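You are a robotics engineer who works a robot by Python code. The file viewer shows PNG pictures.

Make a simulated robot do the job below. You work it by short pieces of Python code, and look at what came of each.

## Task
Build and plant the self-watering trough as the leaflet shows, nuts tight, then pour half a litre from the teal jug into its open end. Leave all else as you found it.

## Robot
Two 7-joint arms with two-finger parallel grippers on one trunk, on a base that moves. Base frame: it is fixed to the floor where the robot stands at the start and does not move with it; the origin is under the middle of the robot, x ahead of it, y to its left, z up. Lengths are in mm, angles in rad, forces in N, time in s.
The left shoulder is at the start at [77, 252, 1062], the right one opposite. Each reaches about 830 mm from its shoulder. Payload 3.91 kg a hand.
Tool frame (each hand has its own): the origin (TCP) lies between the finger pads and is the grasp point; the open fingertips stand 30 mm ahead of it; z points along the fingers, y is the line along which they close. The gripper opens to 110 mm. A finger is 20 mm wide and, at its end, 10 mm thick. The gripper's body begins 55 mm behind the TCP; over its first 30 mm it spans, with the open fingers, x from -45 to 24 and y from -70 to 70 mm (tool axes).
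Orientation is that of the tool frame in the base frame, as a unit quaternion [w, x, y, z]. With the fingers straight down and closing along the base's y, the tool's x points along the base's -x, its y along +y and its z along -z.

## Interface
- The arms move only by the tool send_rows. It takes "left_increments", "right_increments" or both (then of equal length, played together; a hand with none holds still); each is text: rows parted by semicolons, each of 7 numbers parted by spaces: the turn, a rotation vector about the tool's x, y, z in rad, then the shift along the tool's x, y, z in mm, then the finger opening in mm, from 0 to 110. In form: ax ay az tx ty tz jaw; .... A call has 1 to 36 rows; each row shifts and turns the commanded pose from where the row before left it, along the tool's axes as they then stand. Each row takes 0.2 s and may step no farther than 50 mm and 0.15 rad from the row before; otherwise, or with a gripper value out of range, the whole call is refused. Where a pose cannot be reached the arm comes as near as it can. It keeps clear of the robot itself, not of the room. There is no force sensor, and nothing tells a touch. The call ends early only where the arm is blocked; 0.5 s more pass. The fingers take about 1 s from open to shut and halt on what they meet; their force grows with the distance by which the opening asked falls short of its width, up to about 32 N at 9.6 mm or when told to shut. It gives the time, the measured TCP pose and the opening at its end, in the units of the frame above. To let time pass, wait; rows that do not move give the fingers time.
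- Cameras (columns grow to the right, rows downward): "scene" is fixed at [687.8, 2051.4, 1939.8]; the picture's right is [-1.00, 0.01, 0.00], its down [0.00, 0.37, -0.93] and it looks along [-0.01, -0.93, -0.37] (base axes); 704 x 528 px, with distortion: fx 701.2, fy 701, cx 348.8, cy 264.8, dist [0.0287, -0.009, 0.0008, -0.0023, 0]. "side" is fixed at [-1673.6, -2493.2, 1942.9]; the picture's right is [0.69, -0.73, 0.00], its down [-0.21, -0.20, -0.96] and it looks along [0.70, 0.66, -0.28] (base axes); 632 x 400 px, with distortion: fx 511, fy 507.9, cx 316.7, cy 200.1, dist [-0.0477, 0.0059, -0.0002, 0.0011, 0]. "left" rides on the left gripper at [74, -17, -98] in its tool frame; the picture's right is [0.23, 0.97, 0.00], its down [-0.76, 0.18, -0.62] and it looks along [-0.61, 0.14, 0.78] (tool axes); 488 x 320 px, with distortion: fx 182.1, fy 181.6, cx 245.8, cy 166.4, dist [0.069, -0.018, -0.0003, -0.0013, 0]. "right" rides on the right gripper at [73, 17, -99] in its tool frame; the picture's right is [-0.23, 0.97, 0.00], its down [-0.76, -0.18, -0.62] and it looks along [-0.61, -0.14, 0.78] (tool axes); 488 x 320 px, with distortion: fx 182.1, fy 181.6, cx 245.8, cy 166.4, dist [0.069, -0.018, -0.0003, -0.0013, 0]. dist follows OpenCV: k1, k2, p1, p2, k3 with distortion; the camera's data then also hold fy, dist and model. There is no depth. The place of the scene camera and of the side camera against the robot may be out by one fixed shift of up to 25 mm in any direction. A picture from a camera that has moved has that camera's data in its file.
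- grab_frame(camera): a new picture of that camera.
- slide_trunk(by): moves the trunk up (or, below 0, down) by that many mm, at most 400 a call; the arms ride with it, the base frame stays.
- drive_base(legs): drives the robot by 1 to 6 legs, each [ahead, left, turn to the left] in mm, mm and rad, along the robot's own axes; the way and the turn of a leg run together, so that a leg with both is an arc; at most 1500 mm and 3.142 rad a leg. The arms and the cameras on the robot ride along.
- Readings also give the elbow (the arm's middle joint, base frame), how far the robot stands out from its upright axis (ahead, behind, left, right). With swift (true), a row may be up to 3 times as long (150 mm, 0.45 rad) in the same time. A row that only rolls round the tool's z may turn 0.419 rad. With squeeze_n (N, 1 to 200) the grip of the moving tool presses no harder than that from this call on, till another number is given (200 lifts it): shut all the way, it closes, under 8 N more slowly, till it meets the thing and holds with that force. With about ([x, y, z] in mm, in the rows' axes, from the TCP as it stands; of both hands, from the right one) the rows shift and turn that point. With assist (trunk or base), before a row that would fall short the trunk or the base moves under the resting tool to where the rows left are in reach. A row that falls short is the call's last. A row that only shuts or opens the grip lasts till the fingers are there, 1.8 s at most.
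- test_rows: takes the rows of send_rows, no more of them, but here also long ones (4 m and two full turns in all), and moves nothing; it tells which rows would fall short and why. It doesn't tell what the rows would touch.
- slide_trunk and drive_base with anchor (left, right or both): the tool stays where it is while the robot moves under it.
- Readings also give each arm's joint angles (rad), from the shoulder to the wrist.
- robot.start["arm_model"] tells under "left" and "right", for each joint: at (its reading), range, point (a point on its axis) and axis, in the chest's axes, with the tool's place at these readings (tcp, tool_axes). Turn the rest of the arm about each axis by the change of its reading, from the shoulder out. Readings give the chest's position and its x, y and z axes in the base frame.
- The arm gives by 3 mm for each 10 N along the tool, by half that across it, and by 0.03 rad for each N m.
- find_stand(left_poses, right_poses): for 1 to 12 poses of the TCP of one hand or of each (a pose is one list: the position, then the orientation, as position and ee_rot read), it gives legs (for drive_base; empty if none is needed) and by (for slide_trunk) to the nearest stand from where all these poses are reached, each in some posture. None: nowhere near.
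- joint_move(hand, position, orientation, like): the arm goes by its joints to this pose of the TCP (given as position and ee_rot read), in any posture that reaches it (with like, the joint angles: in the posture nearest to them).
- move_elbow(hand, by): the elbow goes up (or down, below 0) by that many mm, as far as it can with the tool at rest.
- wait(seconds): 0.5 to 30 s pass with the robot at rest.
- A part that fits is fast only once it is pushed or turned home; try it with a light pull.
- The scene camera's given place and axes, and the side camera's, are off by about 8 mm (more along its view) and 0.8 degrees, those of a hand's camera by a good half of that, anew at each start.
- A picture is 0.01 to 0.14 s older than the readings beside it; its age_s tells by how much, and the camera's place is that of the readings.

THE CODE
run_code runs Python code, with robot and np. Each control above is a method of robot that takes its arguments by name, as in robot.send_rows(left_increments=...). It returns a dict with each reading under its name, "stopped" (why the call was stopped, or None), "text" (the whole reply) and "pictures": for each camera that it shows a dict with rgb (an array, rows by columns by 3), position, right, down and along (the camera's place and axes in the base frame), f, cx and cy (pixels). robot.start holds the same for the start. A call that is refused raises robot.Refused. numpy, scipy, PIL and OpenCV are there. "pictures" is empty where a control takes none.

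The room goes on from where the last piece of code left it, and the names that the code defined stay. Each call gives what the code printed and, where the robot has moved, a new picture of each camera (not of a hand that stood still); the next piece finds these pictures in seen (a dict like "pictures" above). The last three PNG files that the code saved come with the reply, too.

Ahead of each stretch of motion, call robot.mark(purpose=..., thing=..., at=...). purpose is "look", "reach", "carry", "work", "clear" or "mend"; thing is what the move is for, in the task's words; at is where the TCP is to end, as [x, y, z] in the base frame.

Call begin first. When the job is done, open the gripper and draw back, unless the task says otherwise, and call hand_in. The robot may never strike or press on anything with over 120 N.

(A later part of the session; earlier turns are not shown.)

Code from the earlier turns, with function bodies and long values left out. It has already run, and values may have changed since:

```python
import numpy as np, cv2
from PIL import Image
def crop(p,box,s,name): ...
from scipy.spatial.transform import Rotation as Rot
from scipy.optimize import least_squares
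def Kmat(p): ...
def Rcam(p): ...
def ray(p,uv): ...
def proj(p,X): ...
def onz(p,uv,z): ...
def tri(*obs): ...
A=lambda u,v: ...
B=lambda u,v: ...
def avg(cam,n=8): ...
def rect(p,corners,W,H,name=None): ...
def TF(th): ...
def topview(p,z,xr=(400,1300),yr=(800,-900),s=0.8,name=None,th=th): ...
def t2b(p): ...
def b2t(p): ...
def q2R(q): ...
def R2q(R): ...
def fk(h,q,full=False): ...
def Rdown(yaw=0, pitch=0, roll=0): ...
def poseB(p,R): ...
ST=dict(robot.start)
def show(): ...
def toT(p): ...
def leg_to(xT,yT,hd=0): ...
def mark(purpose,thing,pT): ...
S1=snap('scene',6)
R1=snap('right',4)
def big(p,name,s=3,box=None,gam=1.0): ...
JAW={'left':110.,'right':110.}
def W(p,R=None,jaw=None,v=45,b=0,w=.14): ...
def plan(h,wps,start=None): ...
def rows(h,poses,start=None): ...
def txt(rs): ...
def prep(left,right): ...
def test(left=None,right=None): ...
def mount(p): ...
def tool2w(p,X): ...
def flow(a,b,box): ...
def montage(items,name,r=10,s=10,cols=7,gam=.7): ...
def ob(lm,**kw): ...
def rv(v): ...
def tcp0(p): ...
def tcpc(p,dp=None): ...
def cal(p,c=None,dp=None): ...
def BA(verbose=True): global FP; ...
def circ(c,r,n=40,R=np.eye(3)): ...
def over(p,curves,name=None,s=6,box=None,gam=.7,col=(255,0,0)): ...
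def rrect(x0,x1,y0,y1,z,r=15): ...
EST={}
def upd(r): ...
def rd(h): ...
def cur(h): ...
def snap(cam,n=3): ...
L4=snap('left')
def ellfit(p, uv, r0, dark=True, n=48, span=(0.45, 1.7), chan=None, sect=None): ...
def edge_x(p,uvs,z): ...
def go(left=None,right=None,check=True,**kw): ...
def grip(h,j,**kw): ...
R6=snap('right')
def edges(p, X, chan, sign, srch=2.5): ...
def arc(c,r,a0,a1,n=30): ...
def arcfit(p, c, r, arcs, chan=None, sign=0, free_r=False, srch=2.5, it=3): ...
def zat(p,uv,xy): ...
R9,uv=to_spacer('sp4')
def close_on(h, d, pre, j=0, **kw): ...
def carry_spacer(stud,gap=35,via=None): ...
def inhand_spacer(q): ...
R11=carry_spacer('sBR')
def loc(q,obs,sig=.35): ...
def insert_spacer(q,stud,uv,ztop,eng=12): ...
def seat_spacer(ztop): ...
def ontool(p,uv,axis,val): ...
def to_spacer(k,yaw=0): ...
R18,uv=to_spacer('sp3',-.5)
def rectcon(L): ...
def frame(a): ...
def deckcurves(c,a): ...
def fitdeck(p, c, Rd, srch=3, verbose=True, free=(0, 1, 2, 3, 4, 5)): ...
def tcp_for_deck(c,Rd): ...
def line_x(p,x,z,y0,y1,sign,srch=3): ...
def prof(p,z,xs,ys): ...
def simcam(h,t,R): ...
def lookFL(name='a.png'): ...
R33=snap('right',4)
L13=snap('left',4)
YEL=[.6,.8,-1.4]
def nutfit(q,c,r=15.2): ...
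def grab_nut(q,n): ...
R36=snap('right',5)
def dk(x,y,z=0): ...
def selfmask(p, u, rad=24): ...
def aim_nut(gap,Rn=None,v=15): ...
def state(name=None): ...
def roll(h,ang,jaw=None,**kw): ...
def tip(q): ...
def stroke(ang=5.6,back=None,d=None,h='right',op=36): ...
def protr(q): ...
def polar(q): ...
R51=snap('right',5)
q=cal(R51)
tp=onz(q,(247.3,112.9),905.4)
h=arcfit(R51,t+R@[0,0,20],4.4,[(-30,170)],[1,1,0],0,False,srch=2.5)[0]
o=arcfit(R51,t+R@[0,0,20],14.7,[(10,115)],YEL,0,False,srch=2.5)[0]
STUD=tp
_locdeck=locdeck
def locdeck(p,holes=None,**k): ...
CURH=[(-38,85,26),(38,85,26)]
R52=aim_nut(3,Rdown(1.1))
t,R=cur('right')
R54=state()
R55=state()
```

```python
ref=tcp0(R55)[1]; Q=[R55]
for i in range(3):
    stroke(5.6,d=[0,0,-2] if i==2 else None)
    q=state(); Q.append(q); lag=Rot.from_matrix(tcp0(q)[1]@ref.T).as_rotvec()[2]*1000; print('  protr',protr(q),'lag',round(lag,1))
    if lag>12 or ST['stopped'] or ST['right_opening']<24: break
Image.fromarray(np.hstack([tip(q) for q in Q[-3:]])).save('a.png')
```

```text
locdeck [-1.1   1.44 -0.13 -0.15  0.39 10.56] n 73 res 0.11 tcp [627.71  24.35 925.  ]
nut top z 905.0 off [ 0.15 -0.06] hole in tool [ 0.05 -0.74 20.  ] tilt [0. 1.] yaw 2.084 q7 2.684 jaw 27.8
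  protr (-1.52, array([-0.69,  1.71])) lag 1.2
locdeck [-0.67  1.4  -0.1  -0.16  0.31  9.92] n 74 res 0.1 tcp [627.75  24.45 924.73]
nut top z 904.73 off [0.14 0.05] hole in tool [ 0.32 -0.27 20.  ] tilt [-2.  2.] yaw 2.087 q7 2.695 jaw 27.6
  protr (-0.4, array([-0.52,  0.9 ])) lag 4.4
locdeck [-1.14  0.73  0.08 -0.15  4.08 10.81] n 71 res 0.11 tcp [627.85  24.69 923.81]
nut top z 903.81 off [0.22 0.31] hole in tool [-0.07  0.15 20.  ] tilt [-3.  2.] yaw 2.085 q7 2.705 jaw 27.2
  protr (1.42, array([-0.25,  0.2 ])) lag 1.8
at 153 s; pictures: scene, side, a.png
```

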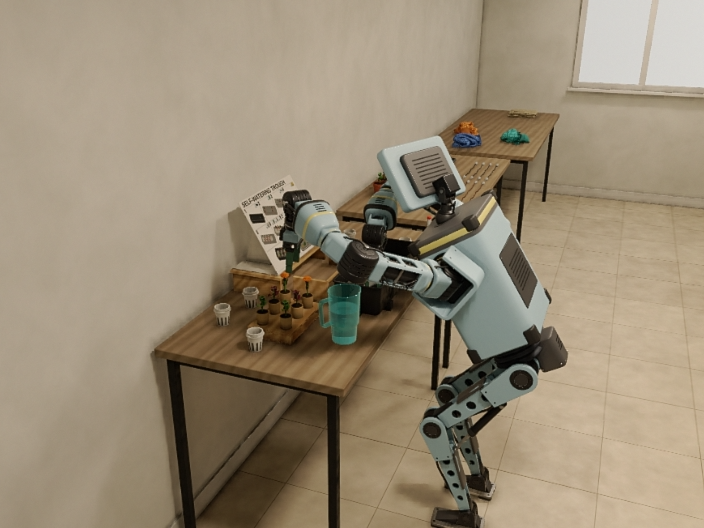

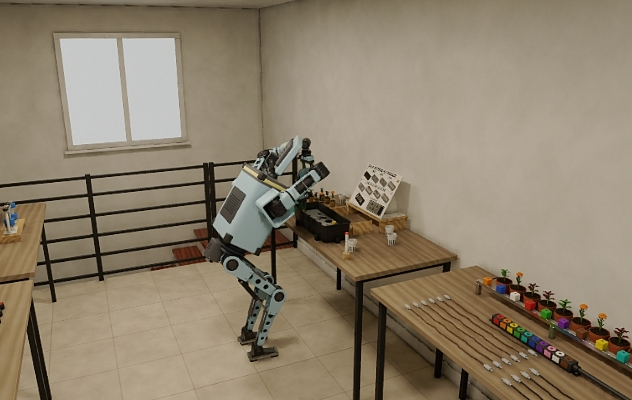

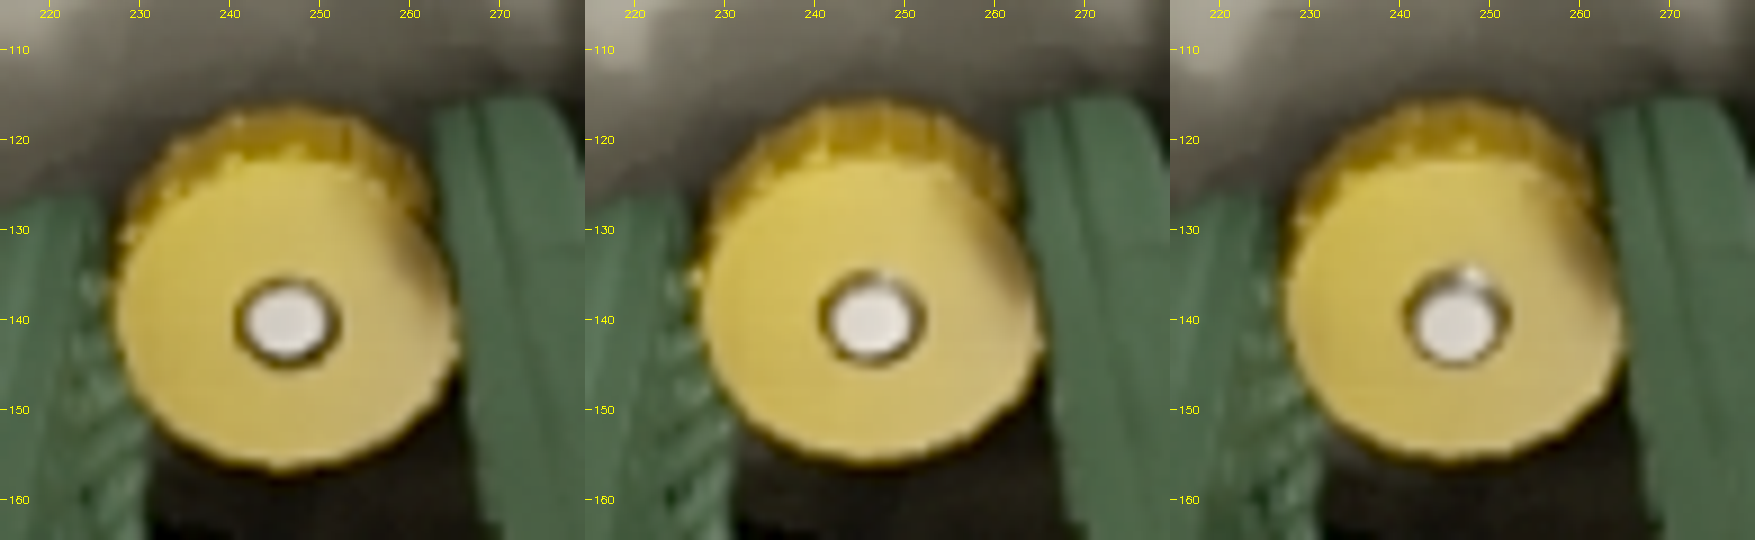

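```python
stroke(5.6)
q=state(); Q.append(q); lag=Rot.from_matrix(tcp0(q)[1]@ref.T).as_rotvec()[2]*1000; print('  protr',protr(q),'lag',round(lag,1))
Image.fromarray(np.hstack([tip(q) for q in Q[-2:]])).save('a.png')
```

```text
locdeck [-0.85  1.49  0.9  -0.11  4.4  16.91] n 70 res 0.09 tcp [627.52  25.13 924.66]
nut top z 904.66 off [-0.16  0.88] hole in tool [ 1.32 -0.2  19.99] tilt [-6.  9.] yaw 2.112 q7 2.702 jaw 27.5
  protr (2.33, array([-0.16,  0.1 ])) lag 22.2
at 161 s; pictures: scene, side, a.png
```

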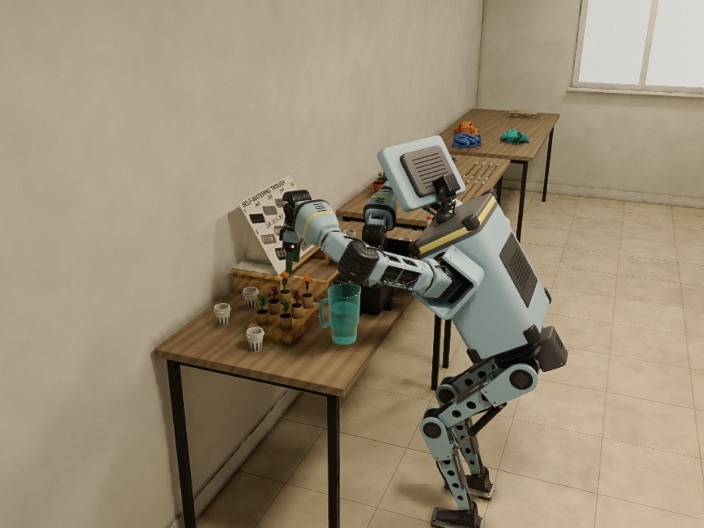

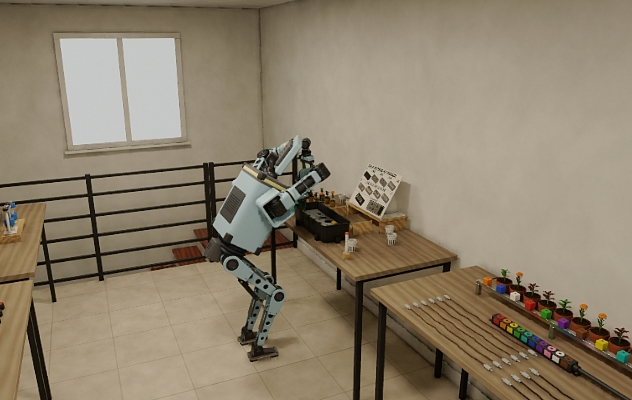

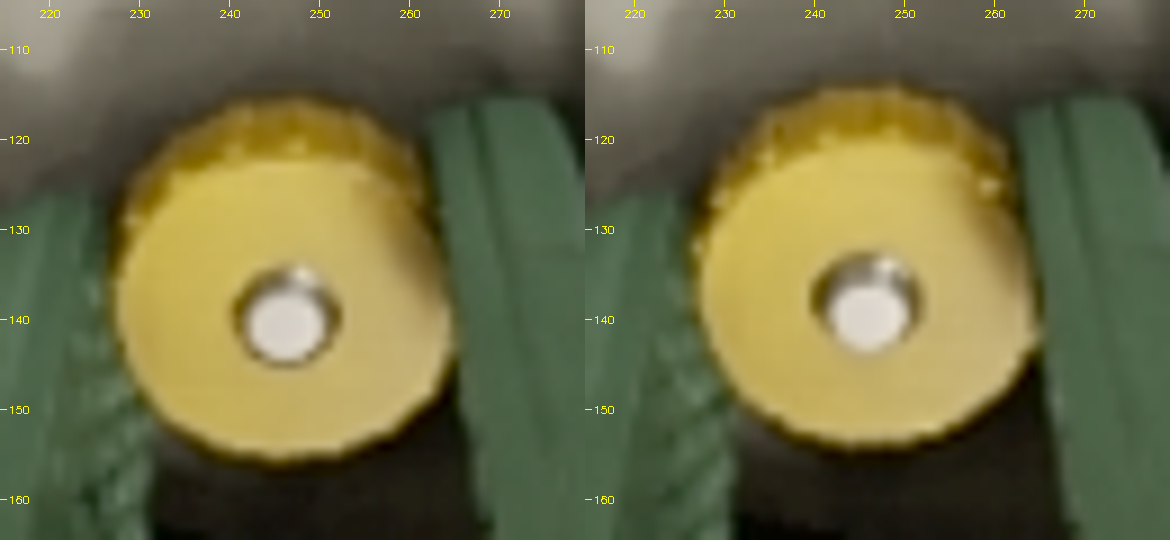

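```python
a=big(R6,None,8,(30,140,120,205),.8);b=big(R36,None,8,(45,175,135,240),.8)
c=big(R9,None,6,(25,155,145,245),.8);d=big(R18,None,6,(368,130,488,220),.8)
Image.fromarray(np.vstack([np.hstack([a,b]),np.hstack([c,d])])).save('a.png')
Image.fromarray(np.hstack([big(S1,None,10,(205,278,275,358),.8),big(L13,None,5,(110,95,300,255),.8)[:800]])).save('b.png')
Image.fromarray(np.hstack([big(R33,None,5,(0,0,140,130),.7),big(R11,None,5,(0,60,140,190),.7)])).save('c.png')
```

```text
at 161 s; pictures: a.png, b.png, c.png
```

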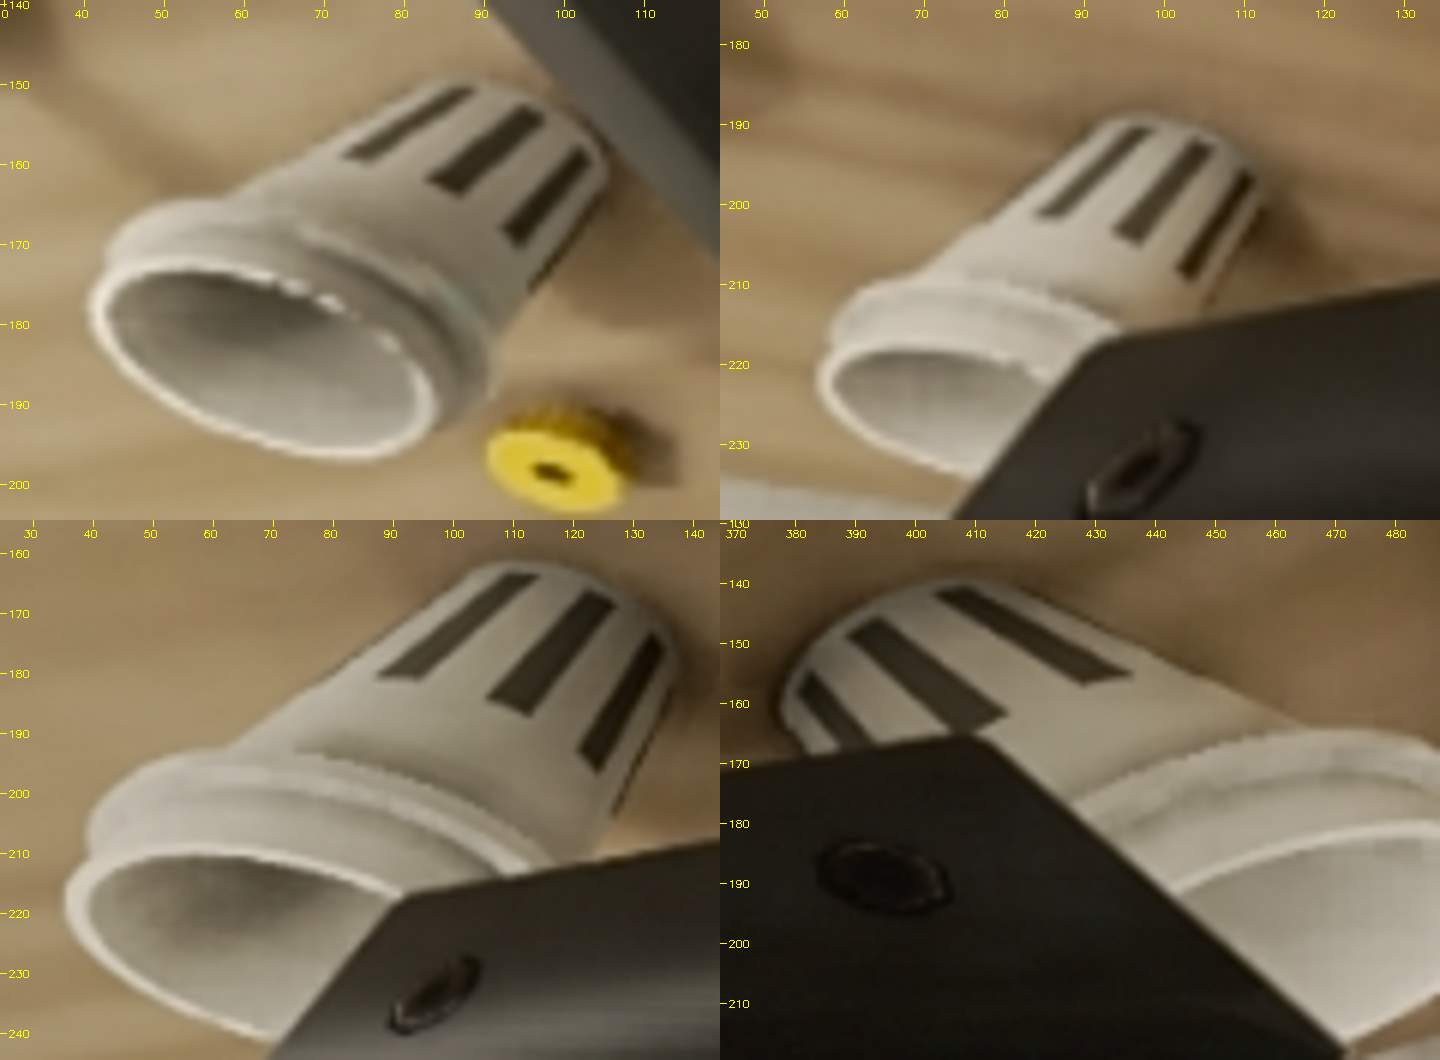

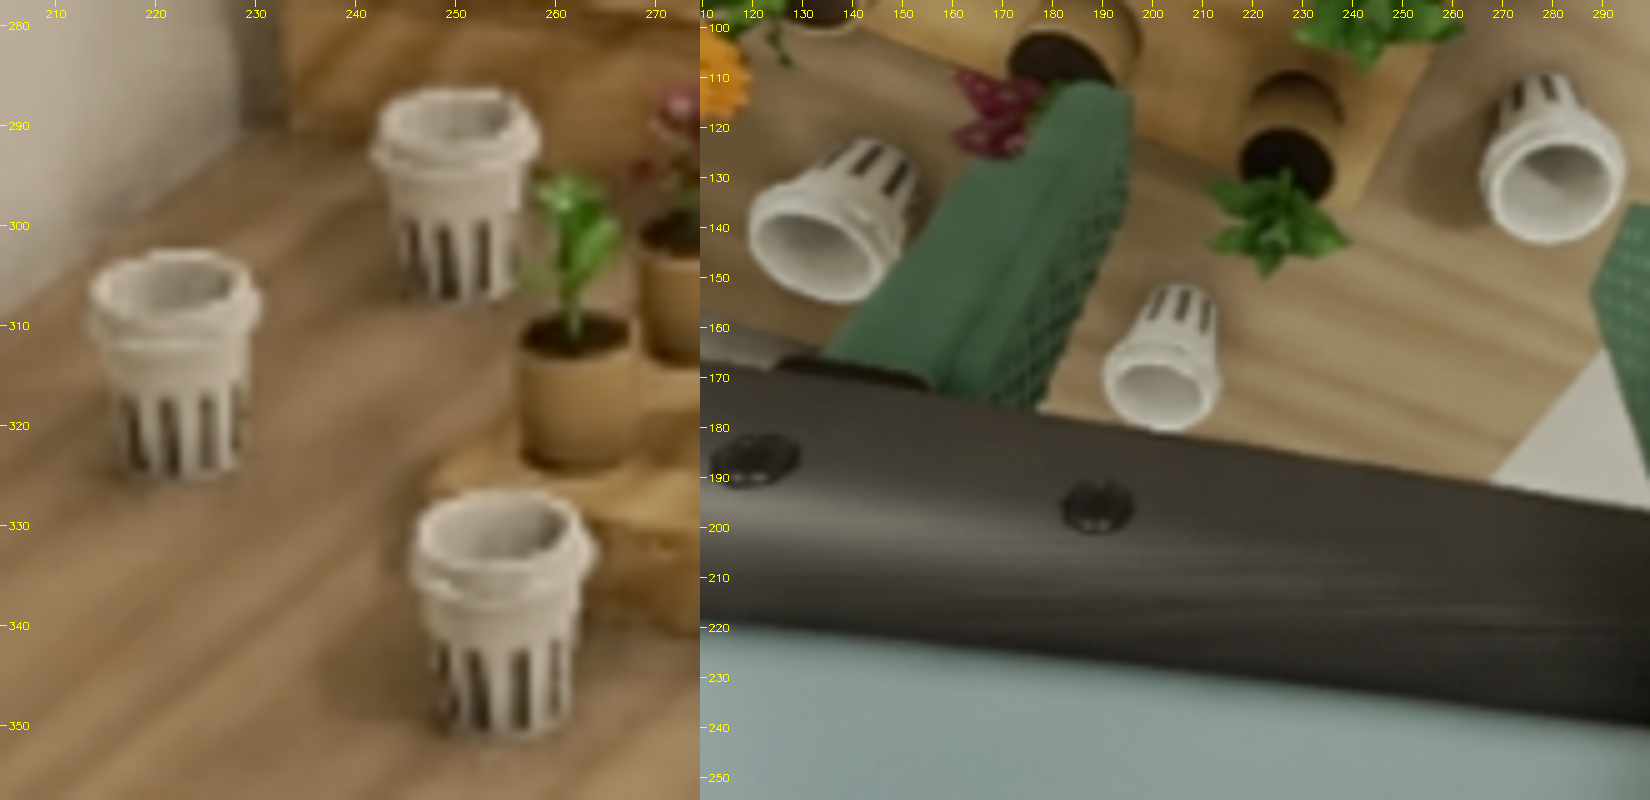

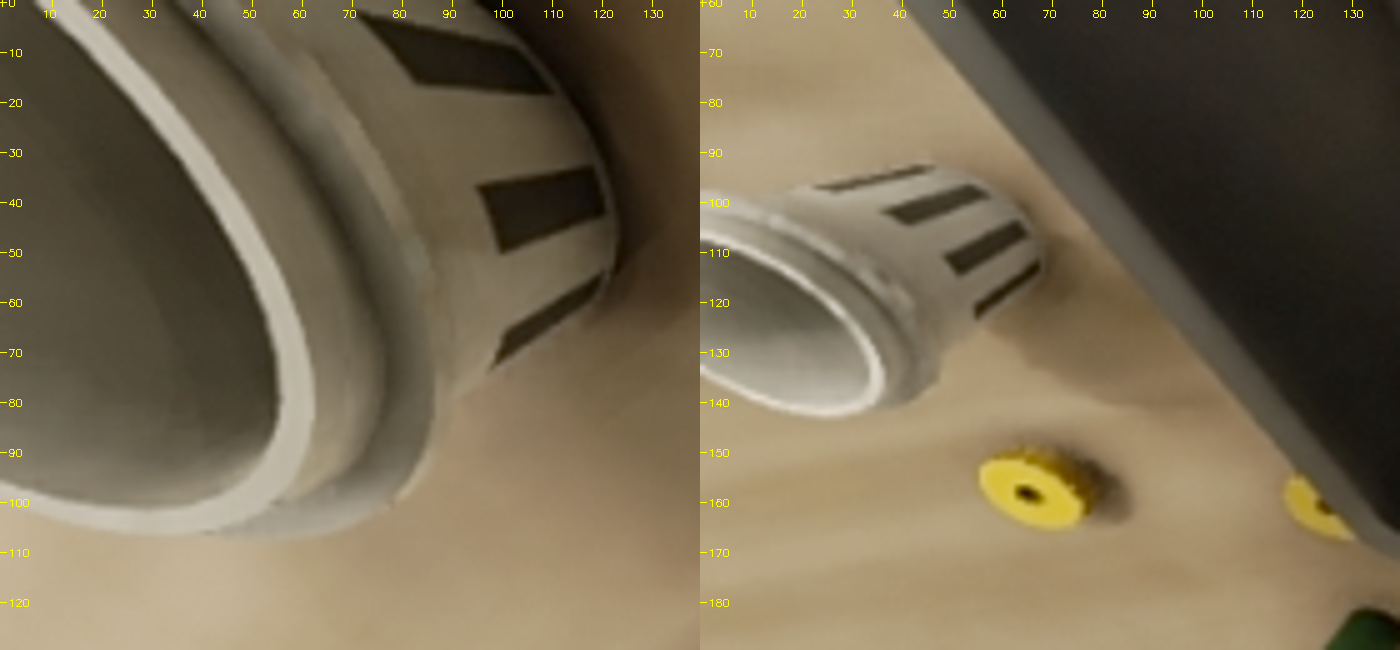

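```python
def fitcirc(obs,c0,r0,fix=None):
    # obs: list of (picture, pixel list) on one horizontal circle
    def f(x):
        o=[]
        for p,uvs in obs:
            q=cal(p); u=proj(q,circ(x[:3],x[3],360))
            for uv in uvs:
                d=np.linalg.norm(u-uv,axis=1); i=np.argmin(d); t=u[(i+1)%360]-u[i-1 if i else 359]; t/=np.linalg.norm(t); o.append(t[0]*(uv[1]-u[i,1])-t[1]*(uv[0]-u[i,0]))
        if fix: o+=[(x[k]-v)*20 for k,v in fix.items()]
        return o
    s=least_squares(f,[*c0,r0],diff_step=None); return s.x.round(1),np.abs(s.fun).mean().round(2)
print('rim',fitcirc([(R6,[(40.5,178),(53,171.5),(84,190.5),(73,197),(50,189.5),(72,177)]),(R33,[(62.5,82),(35,106.5),(15,0.5),(47,37),(2,100)]),(R11,[(37,135),(26,142.7),(20,113.5)]),(R1,[(140.3,119),(151,108.6),(172.8,126.5),(162,137.3)])],[689,-556,885],26))
print('flange top',fitcirc([(R33,[(86.5,80),(79,100),(55,107.3),(80,50),(60,20)]),(R6,[(42.5,172),(90.5,185.5)]),(R11,[(46.5,134),(40,140)])],[689,-556,876],29,{0:689,1:-556}))
print('bottom',fitcirc([(R33,[(122.7,45),(110,17),(119,58)]),(R6,[(88,149.3),(105.5,160),(99,152)]),(R11,[(68.5,110),(60,97),(46,92.3)])],[689,-556,820],18))
def cupcurves(c): return [circ([c[0],c[1],z],r) for z,r in((820,18.5),(873,24.5),(873,29),(876,29),(886,26),(886,23.5))]
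print(fitcirc([(R9,[(35.5,218),(56,208),(45,232),(67,241),(85,214)]),(R36,[(56.5,222),(68,216.7),(75,233)])],[945,-577,886],26,{2:886,3:26}))
print('R1',fitcirc([(R9,[(112,161),(137,177),(128,165.5)])],[945,-577,820],18,{2:820,3:18.5}),'R2',fitcirc([(R18,[(377.5,160),(405,138.8),(387,145.5)]),(R36,[(97,188.3),(112.5,198),(107,191)])],[997,-465,820],18,{2:820,3:18.5}))
for n,a,b in(('L1',(279,133),(254.8,331)),('L2',(201.8,173.5),(222,306.3)),('L3',(132,145.5),(250,289.5))): print(n,tri((cal(L13),a),(cal(S1),b)),onz(cal(L13),a,886))
```

```text
rim (array([ 689.4, -554. ,  888.2,   25.6]), np.float64(0.34))
flange top (array([ 689. , -556. ,  877.5,   29.5]), np.float64(0.46))
bottom (array([ 689.3, -555.7,  819.1,   18.2]), np.float64(0.33))
(array([ 943.3, -525.2,  886.3,   26.7]), np.float64(28.19))
R1 (array([ 949.1, -563.6,  820. ,   18.5]), np.float64(0.11)) R2 (array([1005.9, -450.4,  820. ,   18.5]), np.float64(0.24))
L1 (array([885.9, 420. , 886. ]), [1.1, 1.1]) [887.16 420.4  886.  ]
L2 (array([1073.1,  307.2,  888.9]), [0.2, 0.2]) [1075.97  307.47  886.  ]
L3 (array([1053.6,  147.2,  886.9]), [0.0, 0.0]) [1054.57  146.89  886.  ]
at 161 s; pictures: none, as the robot has not moved
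```

```python
CUP={'R3':[689.3,-555.3],'R1':[949.1,-563.6],'R2':[1005.9,-450.4],'L1':[886.3,420.2],'L2':[1073.5,307.2],'L3':[1053.6,147.2]}
ZC=888.3
mark('clear','nut',cur('right')[0]+[0,0,77])
grip('right',36); EST.clear()
p=cur('right')[0]; c=CUP['R3']; cl=CUP['L1']
wr=[W([p[0],p[1],1000],Rdown(-4.1),b=25),W([c[0],c[1],1005],Rdown(-3.3),jaw=72,b=40),W([c[0],c[1],912],Rdown(-3.2),v=30)]
wl=[W([cl[0]-10,cl[1],1010],Rdown(.2),jaw=72,b=40),W([cl[0],cl[1],960],v=30,b=10),W([cl[0],cl[1],912],v=25)]
mark('reach','cup',[c[0],c[1],910]); go(left=wl,right=wr); show()
def cupfit(q,c,z=ZC):
    cam=cal(q)['position']; a=np.degrees(np.arctan2(c[1]-cam[1],c[0]-cam[0]))
    o=arcfit(q,[c[0],c[1],z],25.6,[(a-40,a+40)],[0,.3,.7],0,False,srch=4)
    i=arcfit(q,o[0],23.2,[(a+125,a+235)],[.3,.3,.4],0,False,srch=2)
    t,R=tcpc(q); print(q['cam'],'cup',o[0],o[2],i[0],i[2],'tool',R.T@(o[0]-t)); return o[0]
def cupc(c,z=ZC): return [circ([c[0],c[1],z+dz],r) for dz,r in((-69,18.3),(-10.8,29.5),(0,25.6),(0,23.2))]
Qr=snap('right');Ql=snap('left'); cr=cupfit(Qr,c); cl_=cupfit(Ql,cl)
Image.fromarray(np.hstack([over(Qr,cupc(cr),None,5,(170,70,330,200)),over(Ql,cupc(cl_),None,5,(170,70,330,200))])).save('a.png')
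```

```text
right jaw 36.6 [629.5  23.7 924.2]
left 18 rows at [888.4 419.7 911.1] err [ 2.1 -0.5 -0.9] rot [-2. -1.  3.] jaw 71.8 t 165.9
right 18 rows at [ 687.2 -556.1  911. ] err [-2.1 -0.8 -1. ] rot [-1. -4. -2.] jaw 72.5 t 165.9
left [888.4 419.7 911.1] z [ 0. -0. -1.] y [-0.2   0.98 -0.  ] jaw 71.8 q [2.316, 0.808, -1.833, 0.941, 1.751, -1.545, 0.309] elb [ 579.  422. 1103.]
right [ 687.2 -556.1  911. ] z [ 0. -0. -1.] y [-0.06 -1.    0.  ] jaw 72.5 q [2.337, 1.508, -1.679, 1.848, -1.534, 1.656, 0.407] elb [ 389. -631. 1072.]
base [259.5 -53.2   0. ] 0.009 chest [ 318.  -50. 1075.] t 165.9
right cup [ 692.64 -555.05  888.3 ] 0.2 [ 694.05 -553.12  888.3 ] 0.67 tool [ 5.43 -1.65 22.33]
left cup [883.71 422.78 888.3 ] 0.1 [884.36 423.34 888.3 ] 0.07 tool [ 4.64  4.19 22.48]
at 166 s; pictures: scene, right, left, side, a.png
```

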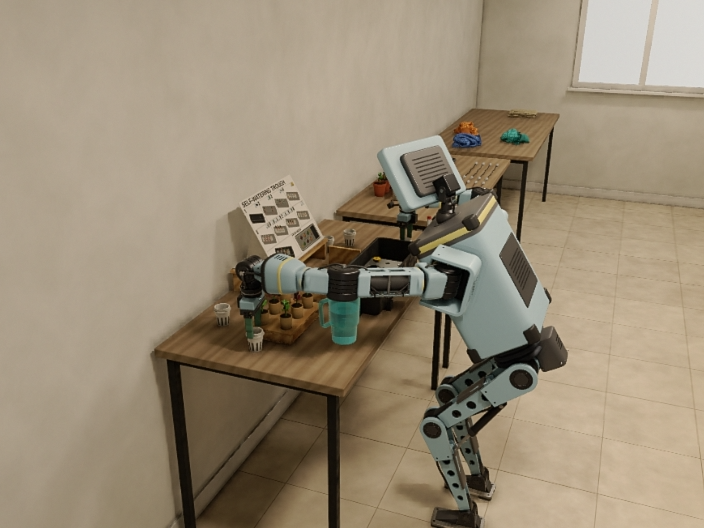

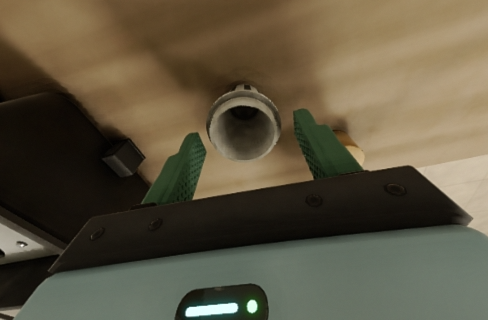

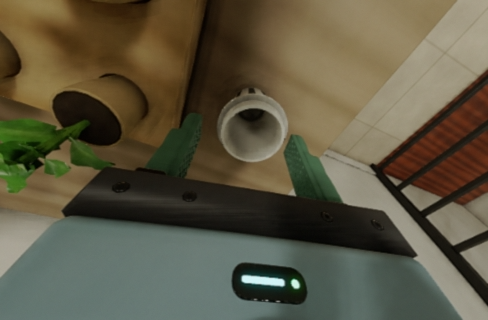

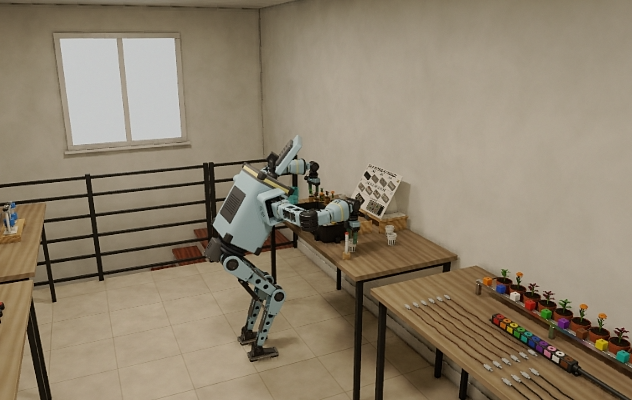

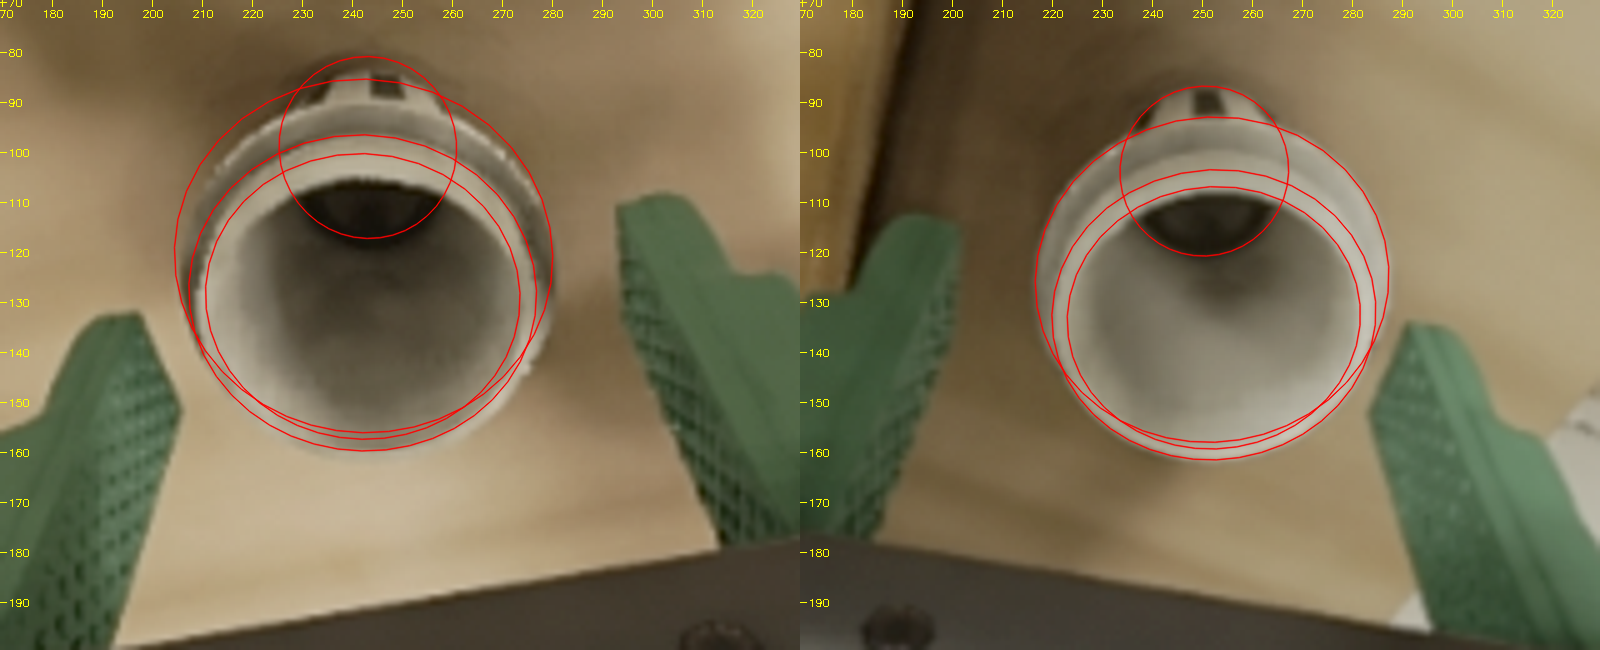

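```python
def ringfit(q,c,specs,srch=(5,2,1.5)):
    # specs: (dz, radius, a0, a1 relative to the view direction, channel, sign going outward)
    cq=cal(q); cam=cq['position']; c=np.array(c,float)
    for sr in srch:
        a=np.degrees(np.arctan2(c[1]-cam[1],c[0]-cam[0])); D=[]
        for dz,r,a0,a1,ch,sg in specs:
            cc=c+[0,0,dz]; X=arc(cc,r,a+a0,a+a1,24); u=proj(cq,X); t=u[13]-u[11]; out=np.sign(np.dot([t[1],-t[0]],u[12]-proj(cq,cc)[0]))
            E,w=edges(q,X,ch,sg*out,sr); D+=[(onz(cq,e,cc[2])[:2],r) for e in E]
        P_=np.array([d[0] for d in D]);r_=np.array([d[1] for d in D])
        s=least_squares(lambda x:np.linalg.norm(P_-x,axis=1)-r_,c[:2],loss='cauchy',f_scale=.7); c[:2]=s.x
    return c,round(float(np.median(np.abs(s.fun))),2)
def cupfit(q,c,z=ZC):
    o,e=ringfit(q,[c[0],c[1],z],[(0,25.6,-45,45,[-.5,0,1.2],-1),(0,22.6,130,230,[.3,.3,.4],1)])
    t,R=tcpc(q); print(q['cam'],'cup',o,e,'tool',R.T@(o-t)); return o
cr=cupfit(Qr,CUP['R3']); cl_=cupfit(Ql,cl_)
def close2(d,pre,**kw):
    rs={}
    for h,dd in d.items():
        t,R=cur(h); rs[h+'_increments']=txt([[0,0,0,*(R.T@np.array(dd,float)),pre],[0]*6+[0]])
    upd(robot.send_rows(**rs,**kw))
    for h in d: JAW[h]=0; print(h,'jaw',ST[h+'_opening'],rd(h)[0].round(1))
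dr=np.r_[cr[:2],910]-cur('right')[0]; dl=np.r_[cl_[:2],910]-cur('left')[0]; print(dr,dl)
close2({'left':dl,'right':dr},64,squeeze_n=14)
Qr=snap('right');Ql=snap('left'); cr=cupfit(Qr,cr); cl_=cupfit(Ql,cl_)
Image.fromarray(np.hstack([over(Qr,cupc(cr),None,5,(170,70,330,200)),over(Ql,cupc(cl_),None,5,(170,70,330,200))])).save('a.png')
```

```text
right cup [ 690.17 -555.27  888.3 ] 0.28 tool [ 2.98 -1.28 22.32]
left cup [883.73 422.9  888.3 ] 0.1 tool [ 4.59  4.3  22.47]
[ 3.12  1.05 -0.61] [-5.38  3.24 -0.78]
left jaw 50.0 [884.1 424.3 910.3]
right jaw 48.8 [ 690.6 -554.4  909.9]
right cup [ 690.13 -555.14  888.3 ] 0.27 tool [-0.68  0.16 21.89]
left cup [884.04 423.64 888.3 ] 0.12 tool [-0.22 -0.22 22.43]
at 168 s; pictures: scene, right, left, side, a.png
```

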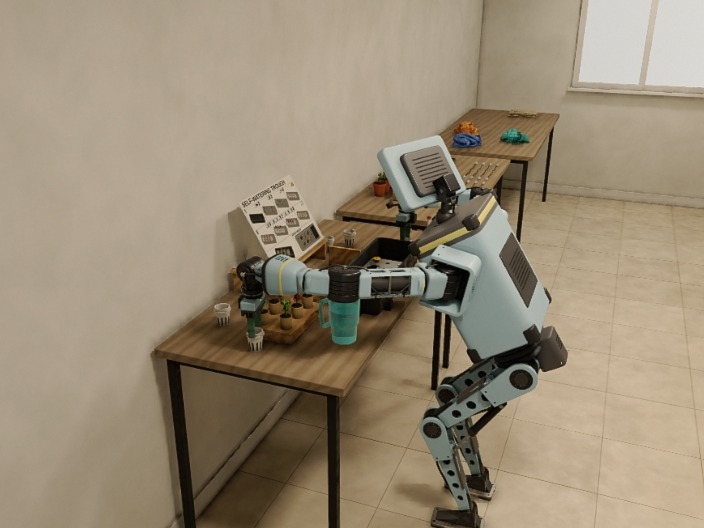

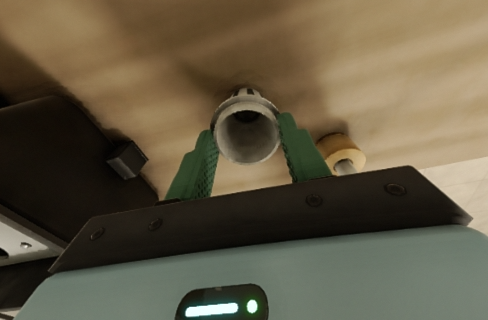

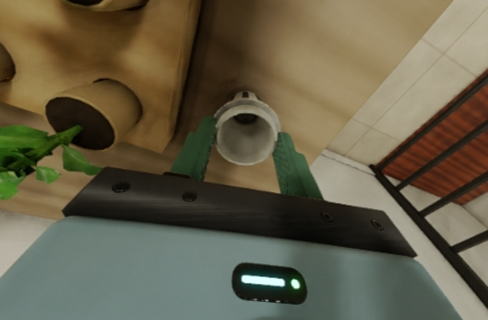

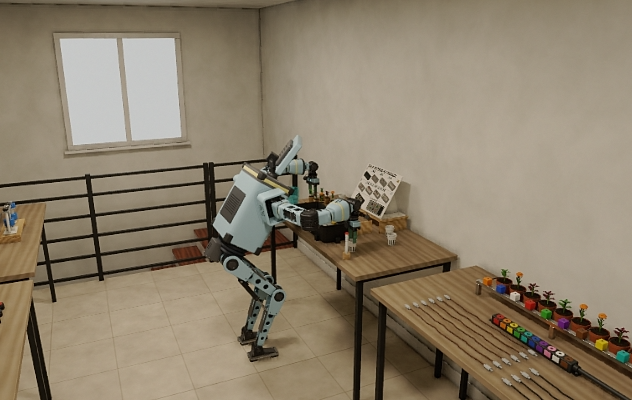

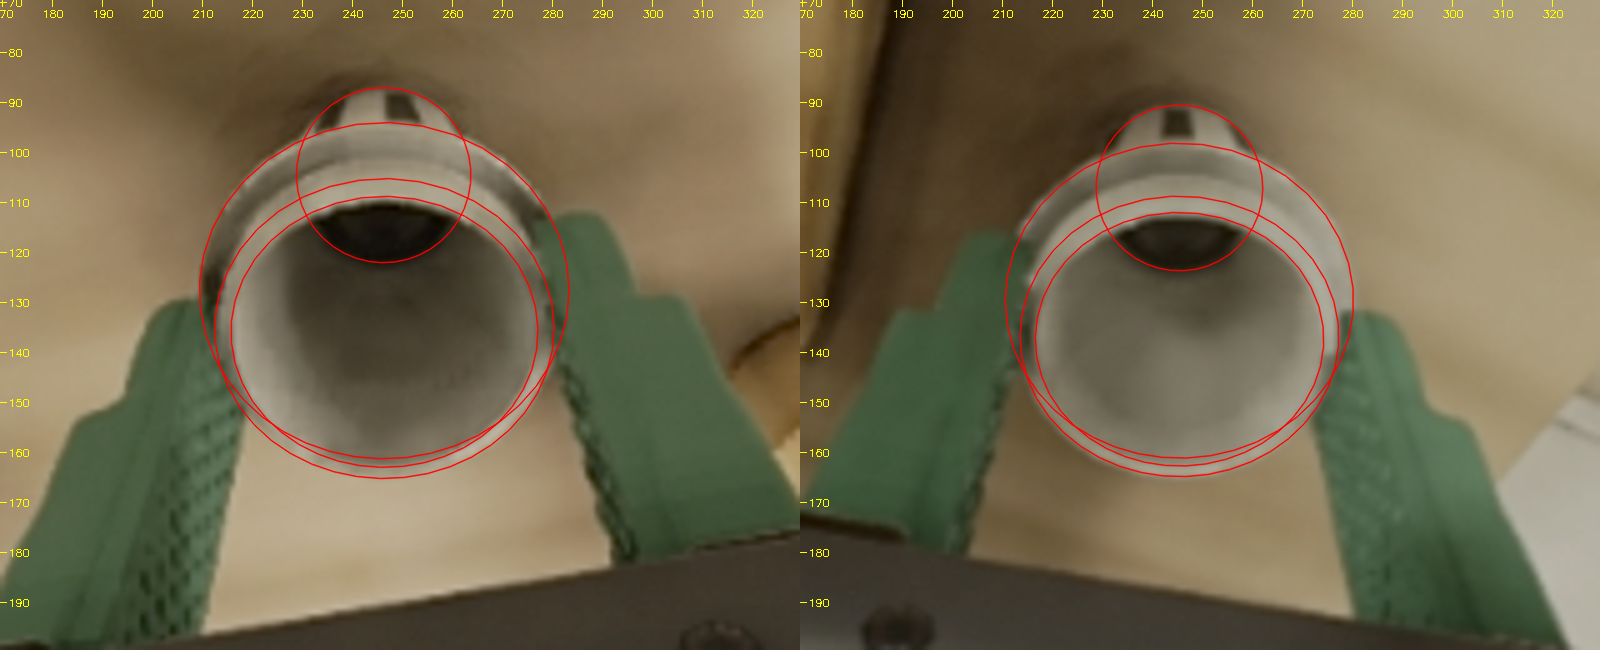

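```python
DC=np.array([671.4,-122.2,888.5]);DA=-.011
HOLE={'FL':(-38,85),'FM':(-38,0),'FR':(-38,-85),'BL':(38,85),'BM':(38,0),'BR':(38,-85)}
def hole(k): return dk(*HOLE[k])
pr=cur('right')[0];pl=cur('left')[0]; h=hole('FR')
wr=[W([pr[0],pr[1],1055],b=45),W([h[0],h[1],1055],Rdown(-np.pi),b=30),W([h[0],h[1],1005],v=30)]
wl=[W([pl[0],pl[1],1090],b=40),W([740,150,1090],Rdown(-.2),b=40),W([690,70,1075],Rdown(-.35))]
mark('carry','cup',[h[0],h[1],924]); go(left=wl,right=wr)
Qr=snap('right',4);Ql=snap('left',4)
Image.fromarray(np.vstack([over(q,deckcurves(DC,DA),None,3,(0,0,488,200),.6) for q in(Qr,Ql)])).save('a.png')
```

```text
left 13 rows at [ 688.9   69.  1073.4] err [-1.1 -1.  -1.6] rot [ 6. -4.  0.] jaw 50.0 t 170.7
right 13 rows at [ 635.8 -206.3 1004.8] err [ 3.4  0.5 -0.2] rot [ 3.  5. -7.] jaw 49.1 t 170.7
at 171 s; pictures: scene, right, left, side, a.png
```

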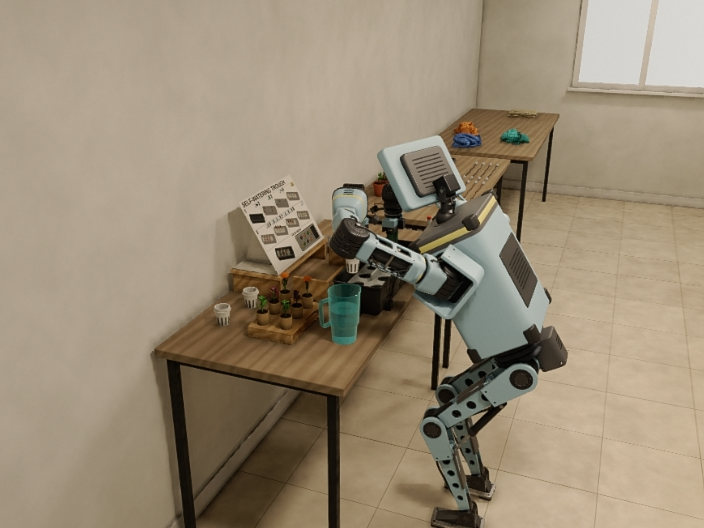

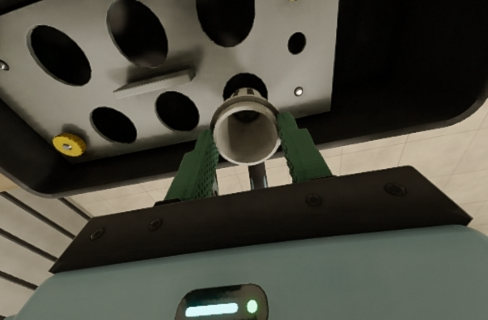

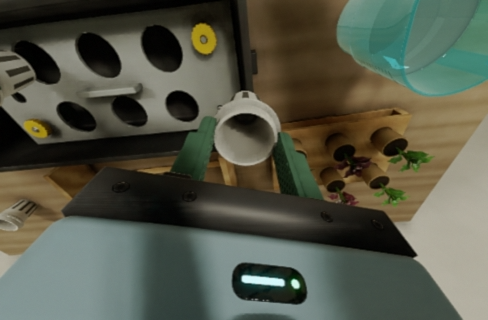

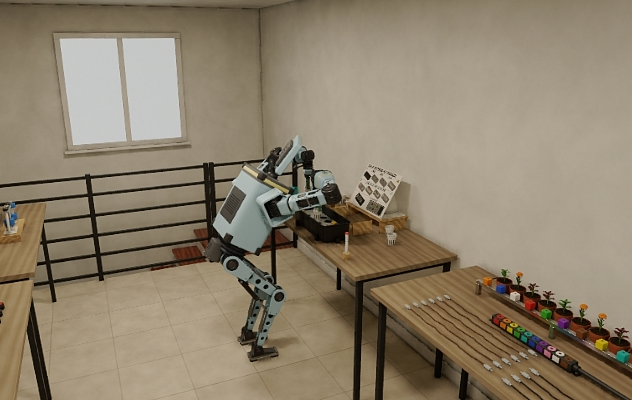

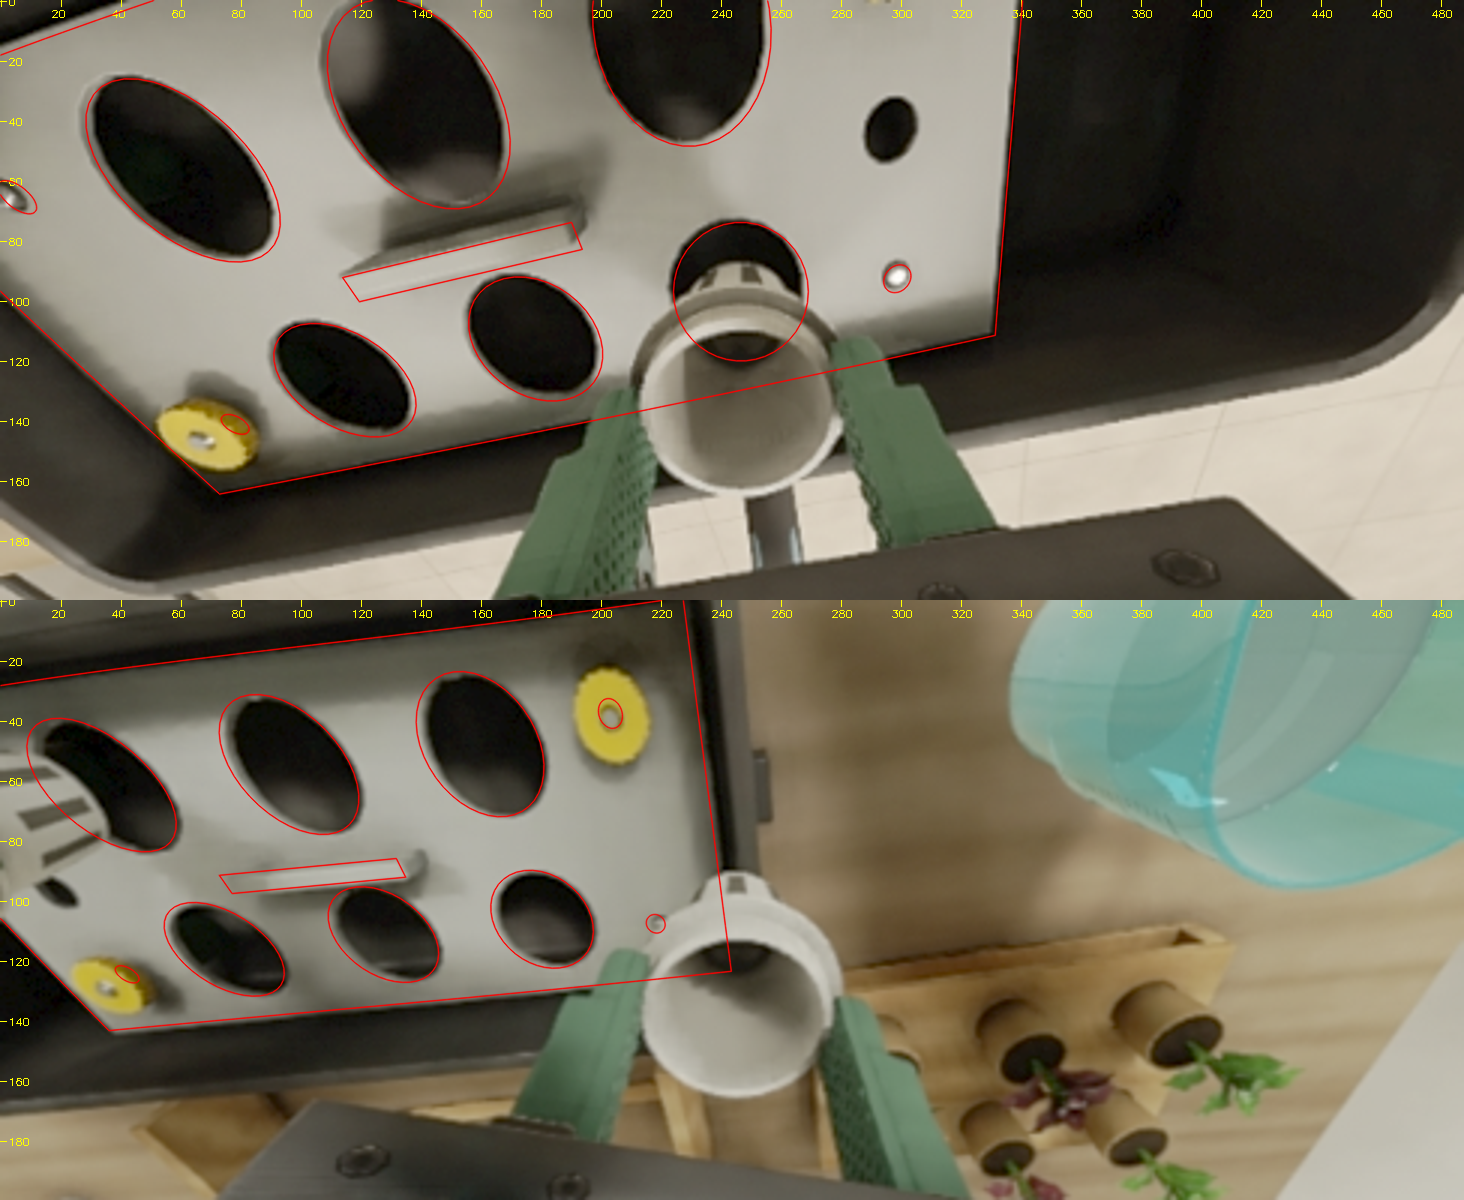

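```python
CURH=[(-38,85,26),(38,85,26),(-38,0,26),(38,0,26),(38,-85,26),(0,-144.4,8.5)]
t,R=locdeck(Qr)
def seat_cup(h,k,cin,op=60):
    t,R=cur(h); tg=hole(k)+[0,0,13.8]-R@cin
    go(**{h:[W(tg+[0,0,45],v=25,b=8),W(tg+[0,0,12],v=18,b=3),W(tg-[0,0,.5],v=8)]})
    q=snap(h); grip(h,op); q2=snap(h); return q,q2
q,q2=seat_cup('right','FR',np.array([-.7,.15,21.9]))
c=cupfit(q2,hole('FR'),902.3); print(c-hole('FR'))
over(q2,cupc(c,902.3),'a.png',4,(130,40,360,200),.6)
Image.fromarray(np.hstack([big(S1,None,10,(250,265,325,350),.8),big(L13,None,4,(70,0,280,212),.8)[:848].tolist()+[]]) if False else big(S1,None,11,(245,265,330,350),.8)).save('b.png')
Image.fromarray(np.vstack([big(L13,None,4,(60,0,330,160),.8),big(L4,None,6,(170,95,350,200),.8)])).save('c.png')
```

```text
locdeck [-1.52 -0.99  0.36 -2.48 -0.04 -0.74] n 166 res 0.1 tcp [ 633.76 -207.87 1005.22]
right 5 rows at [ 634.7 -205.1  924.1] err [1.4 1.6 0.4] rot  jaw 49.1 t 172.1
right jaw 59.9 [ 634.5 -205.   924. ]
right cup [ 633.52 -206.25  902.3 ] 0.21 tool [ 0.28  0.46 21.61]
[ 1.06  0.53 13.8 ]
at 173 s; pictures: scene, right, side, a.png, b.png, c.png
```

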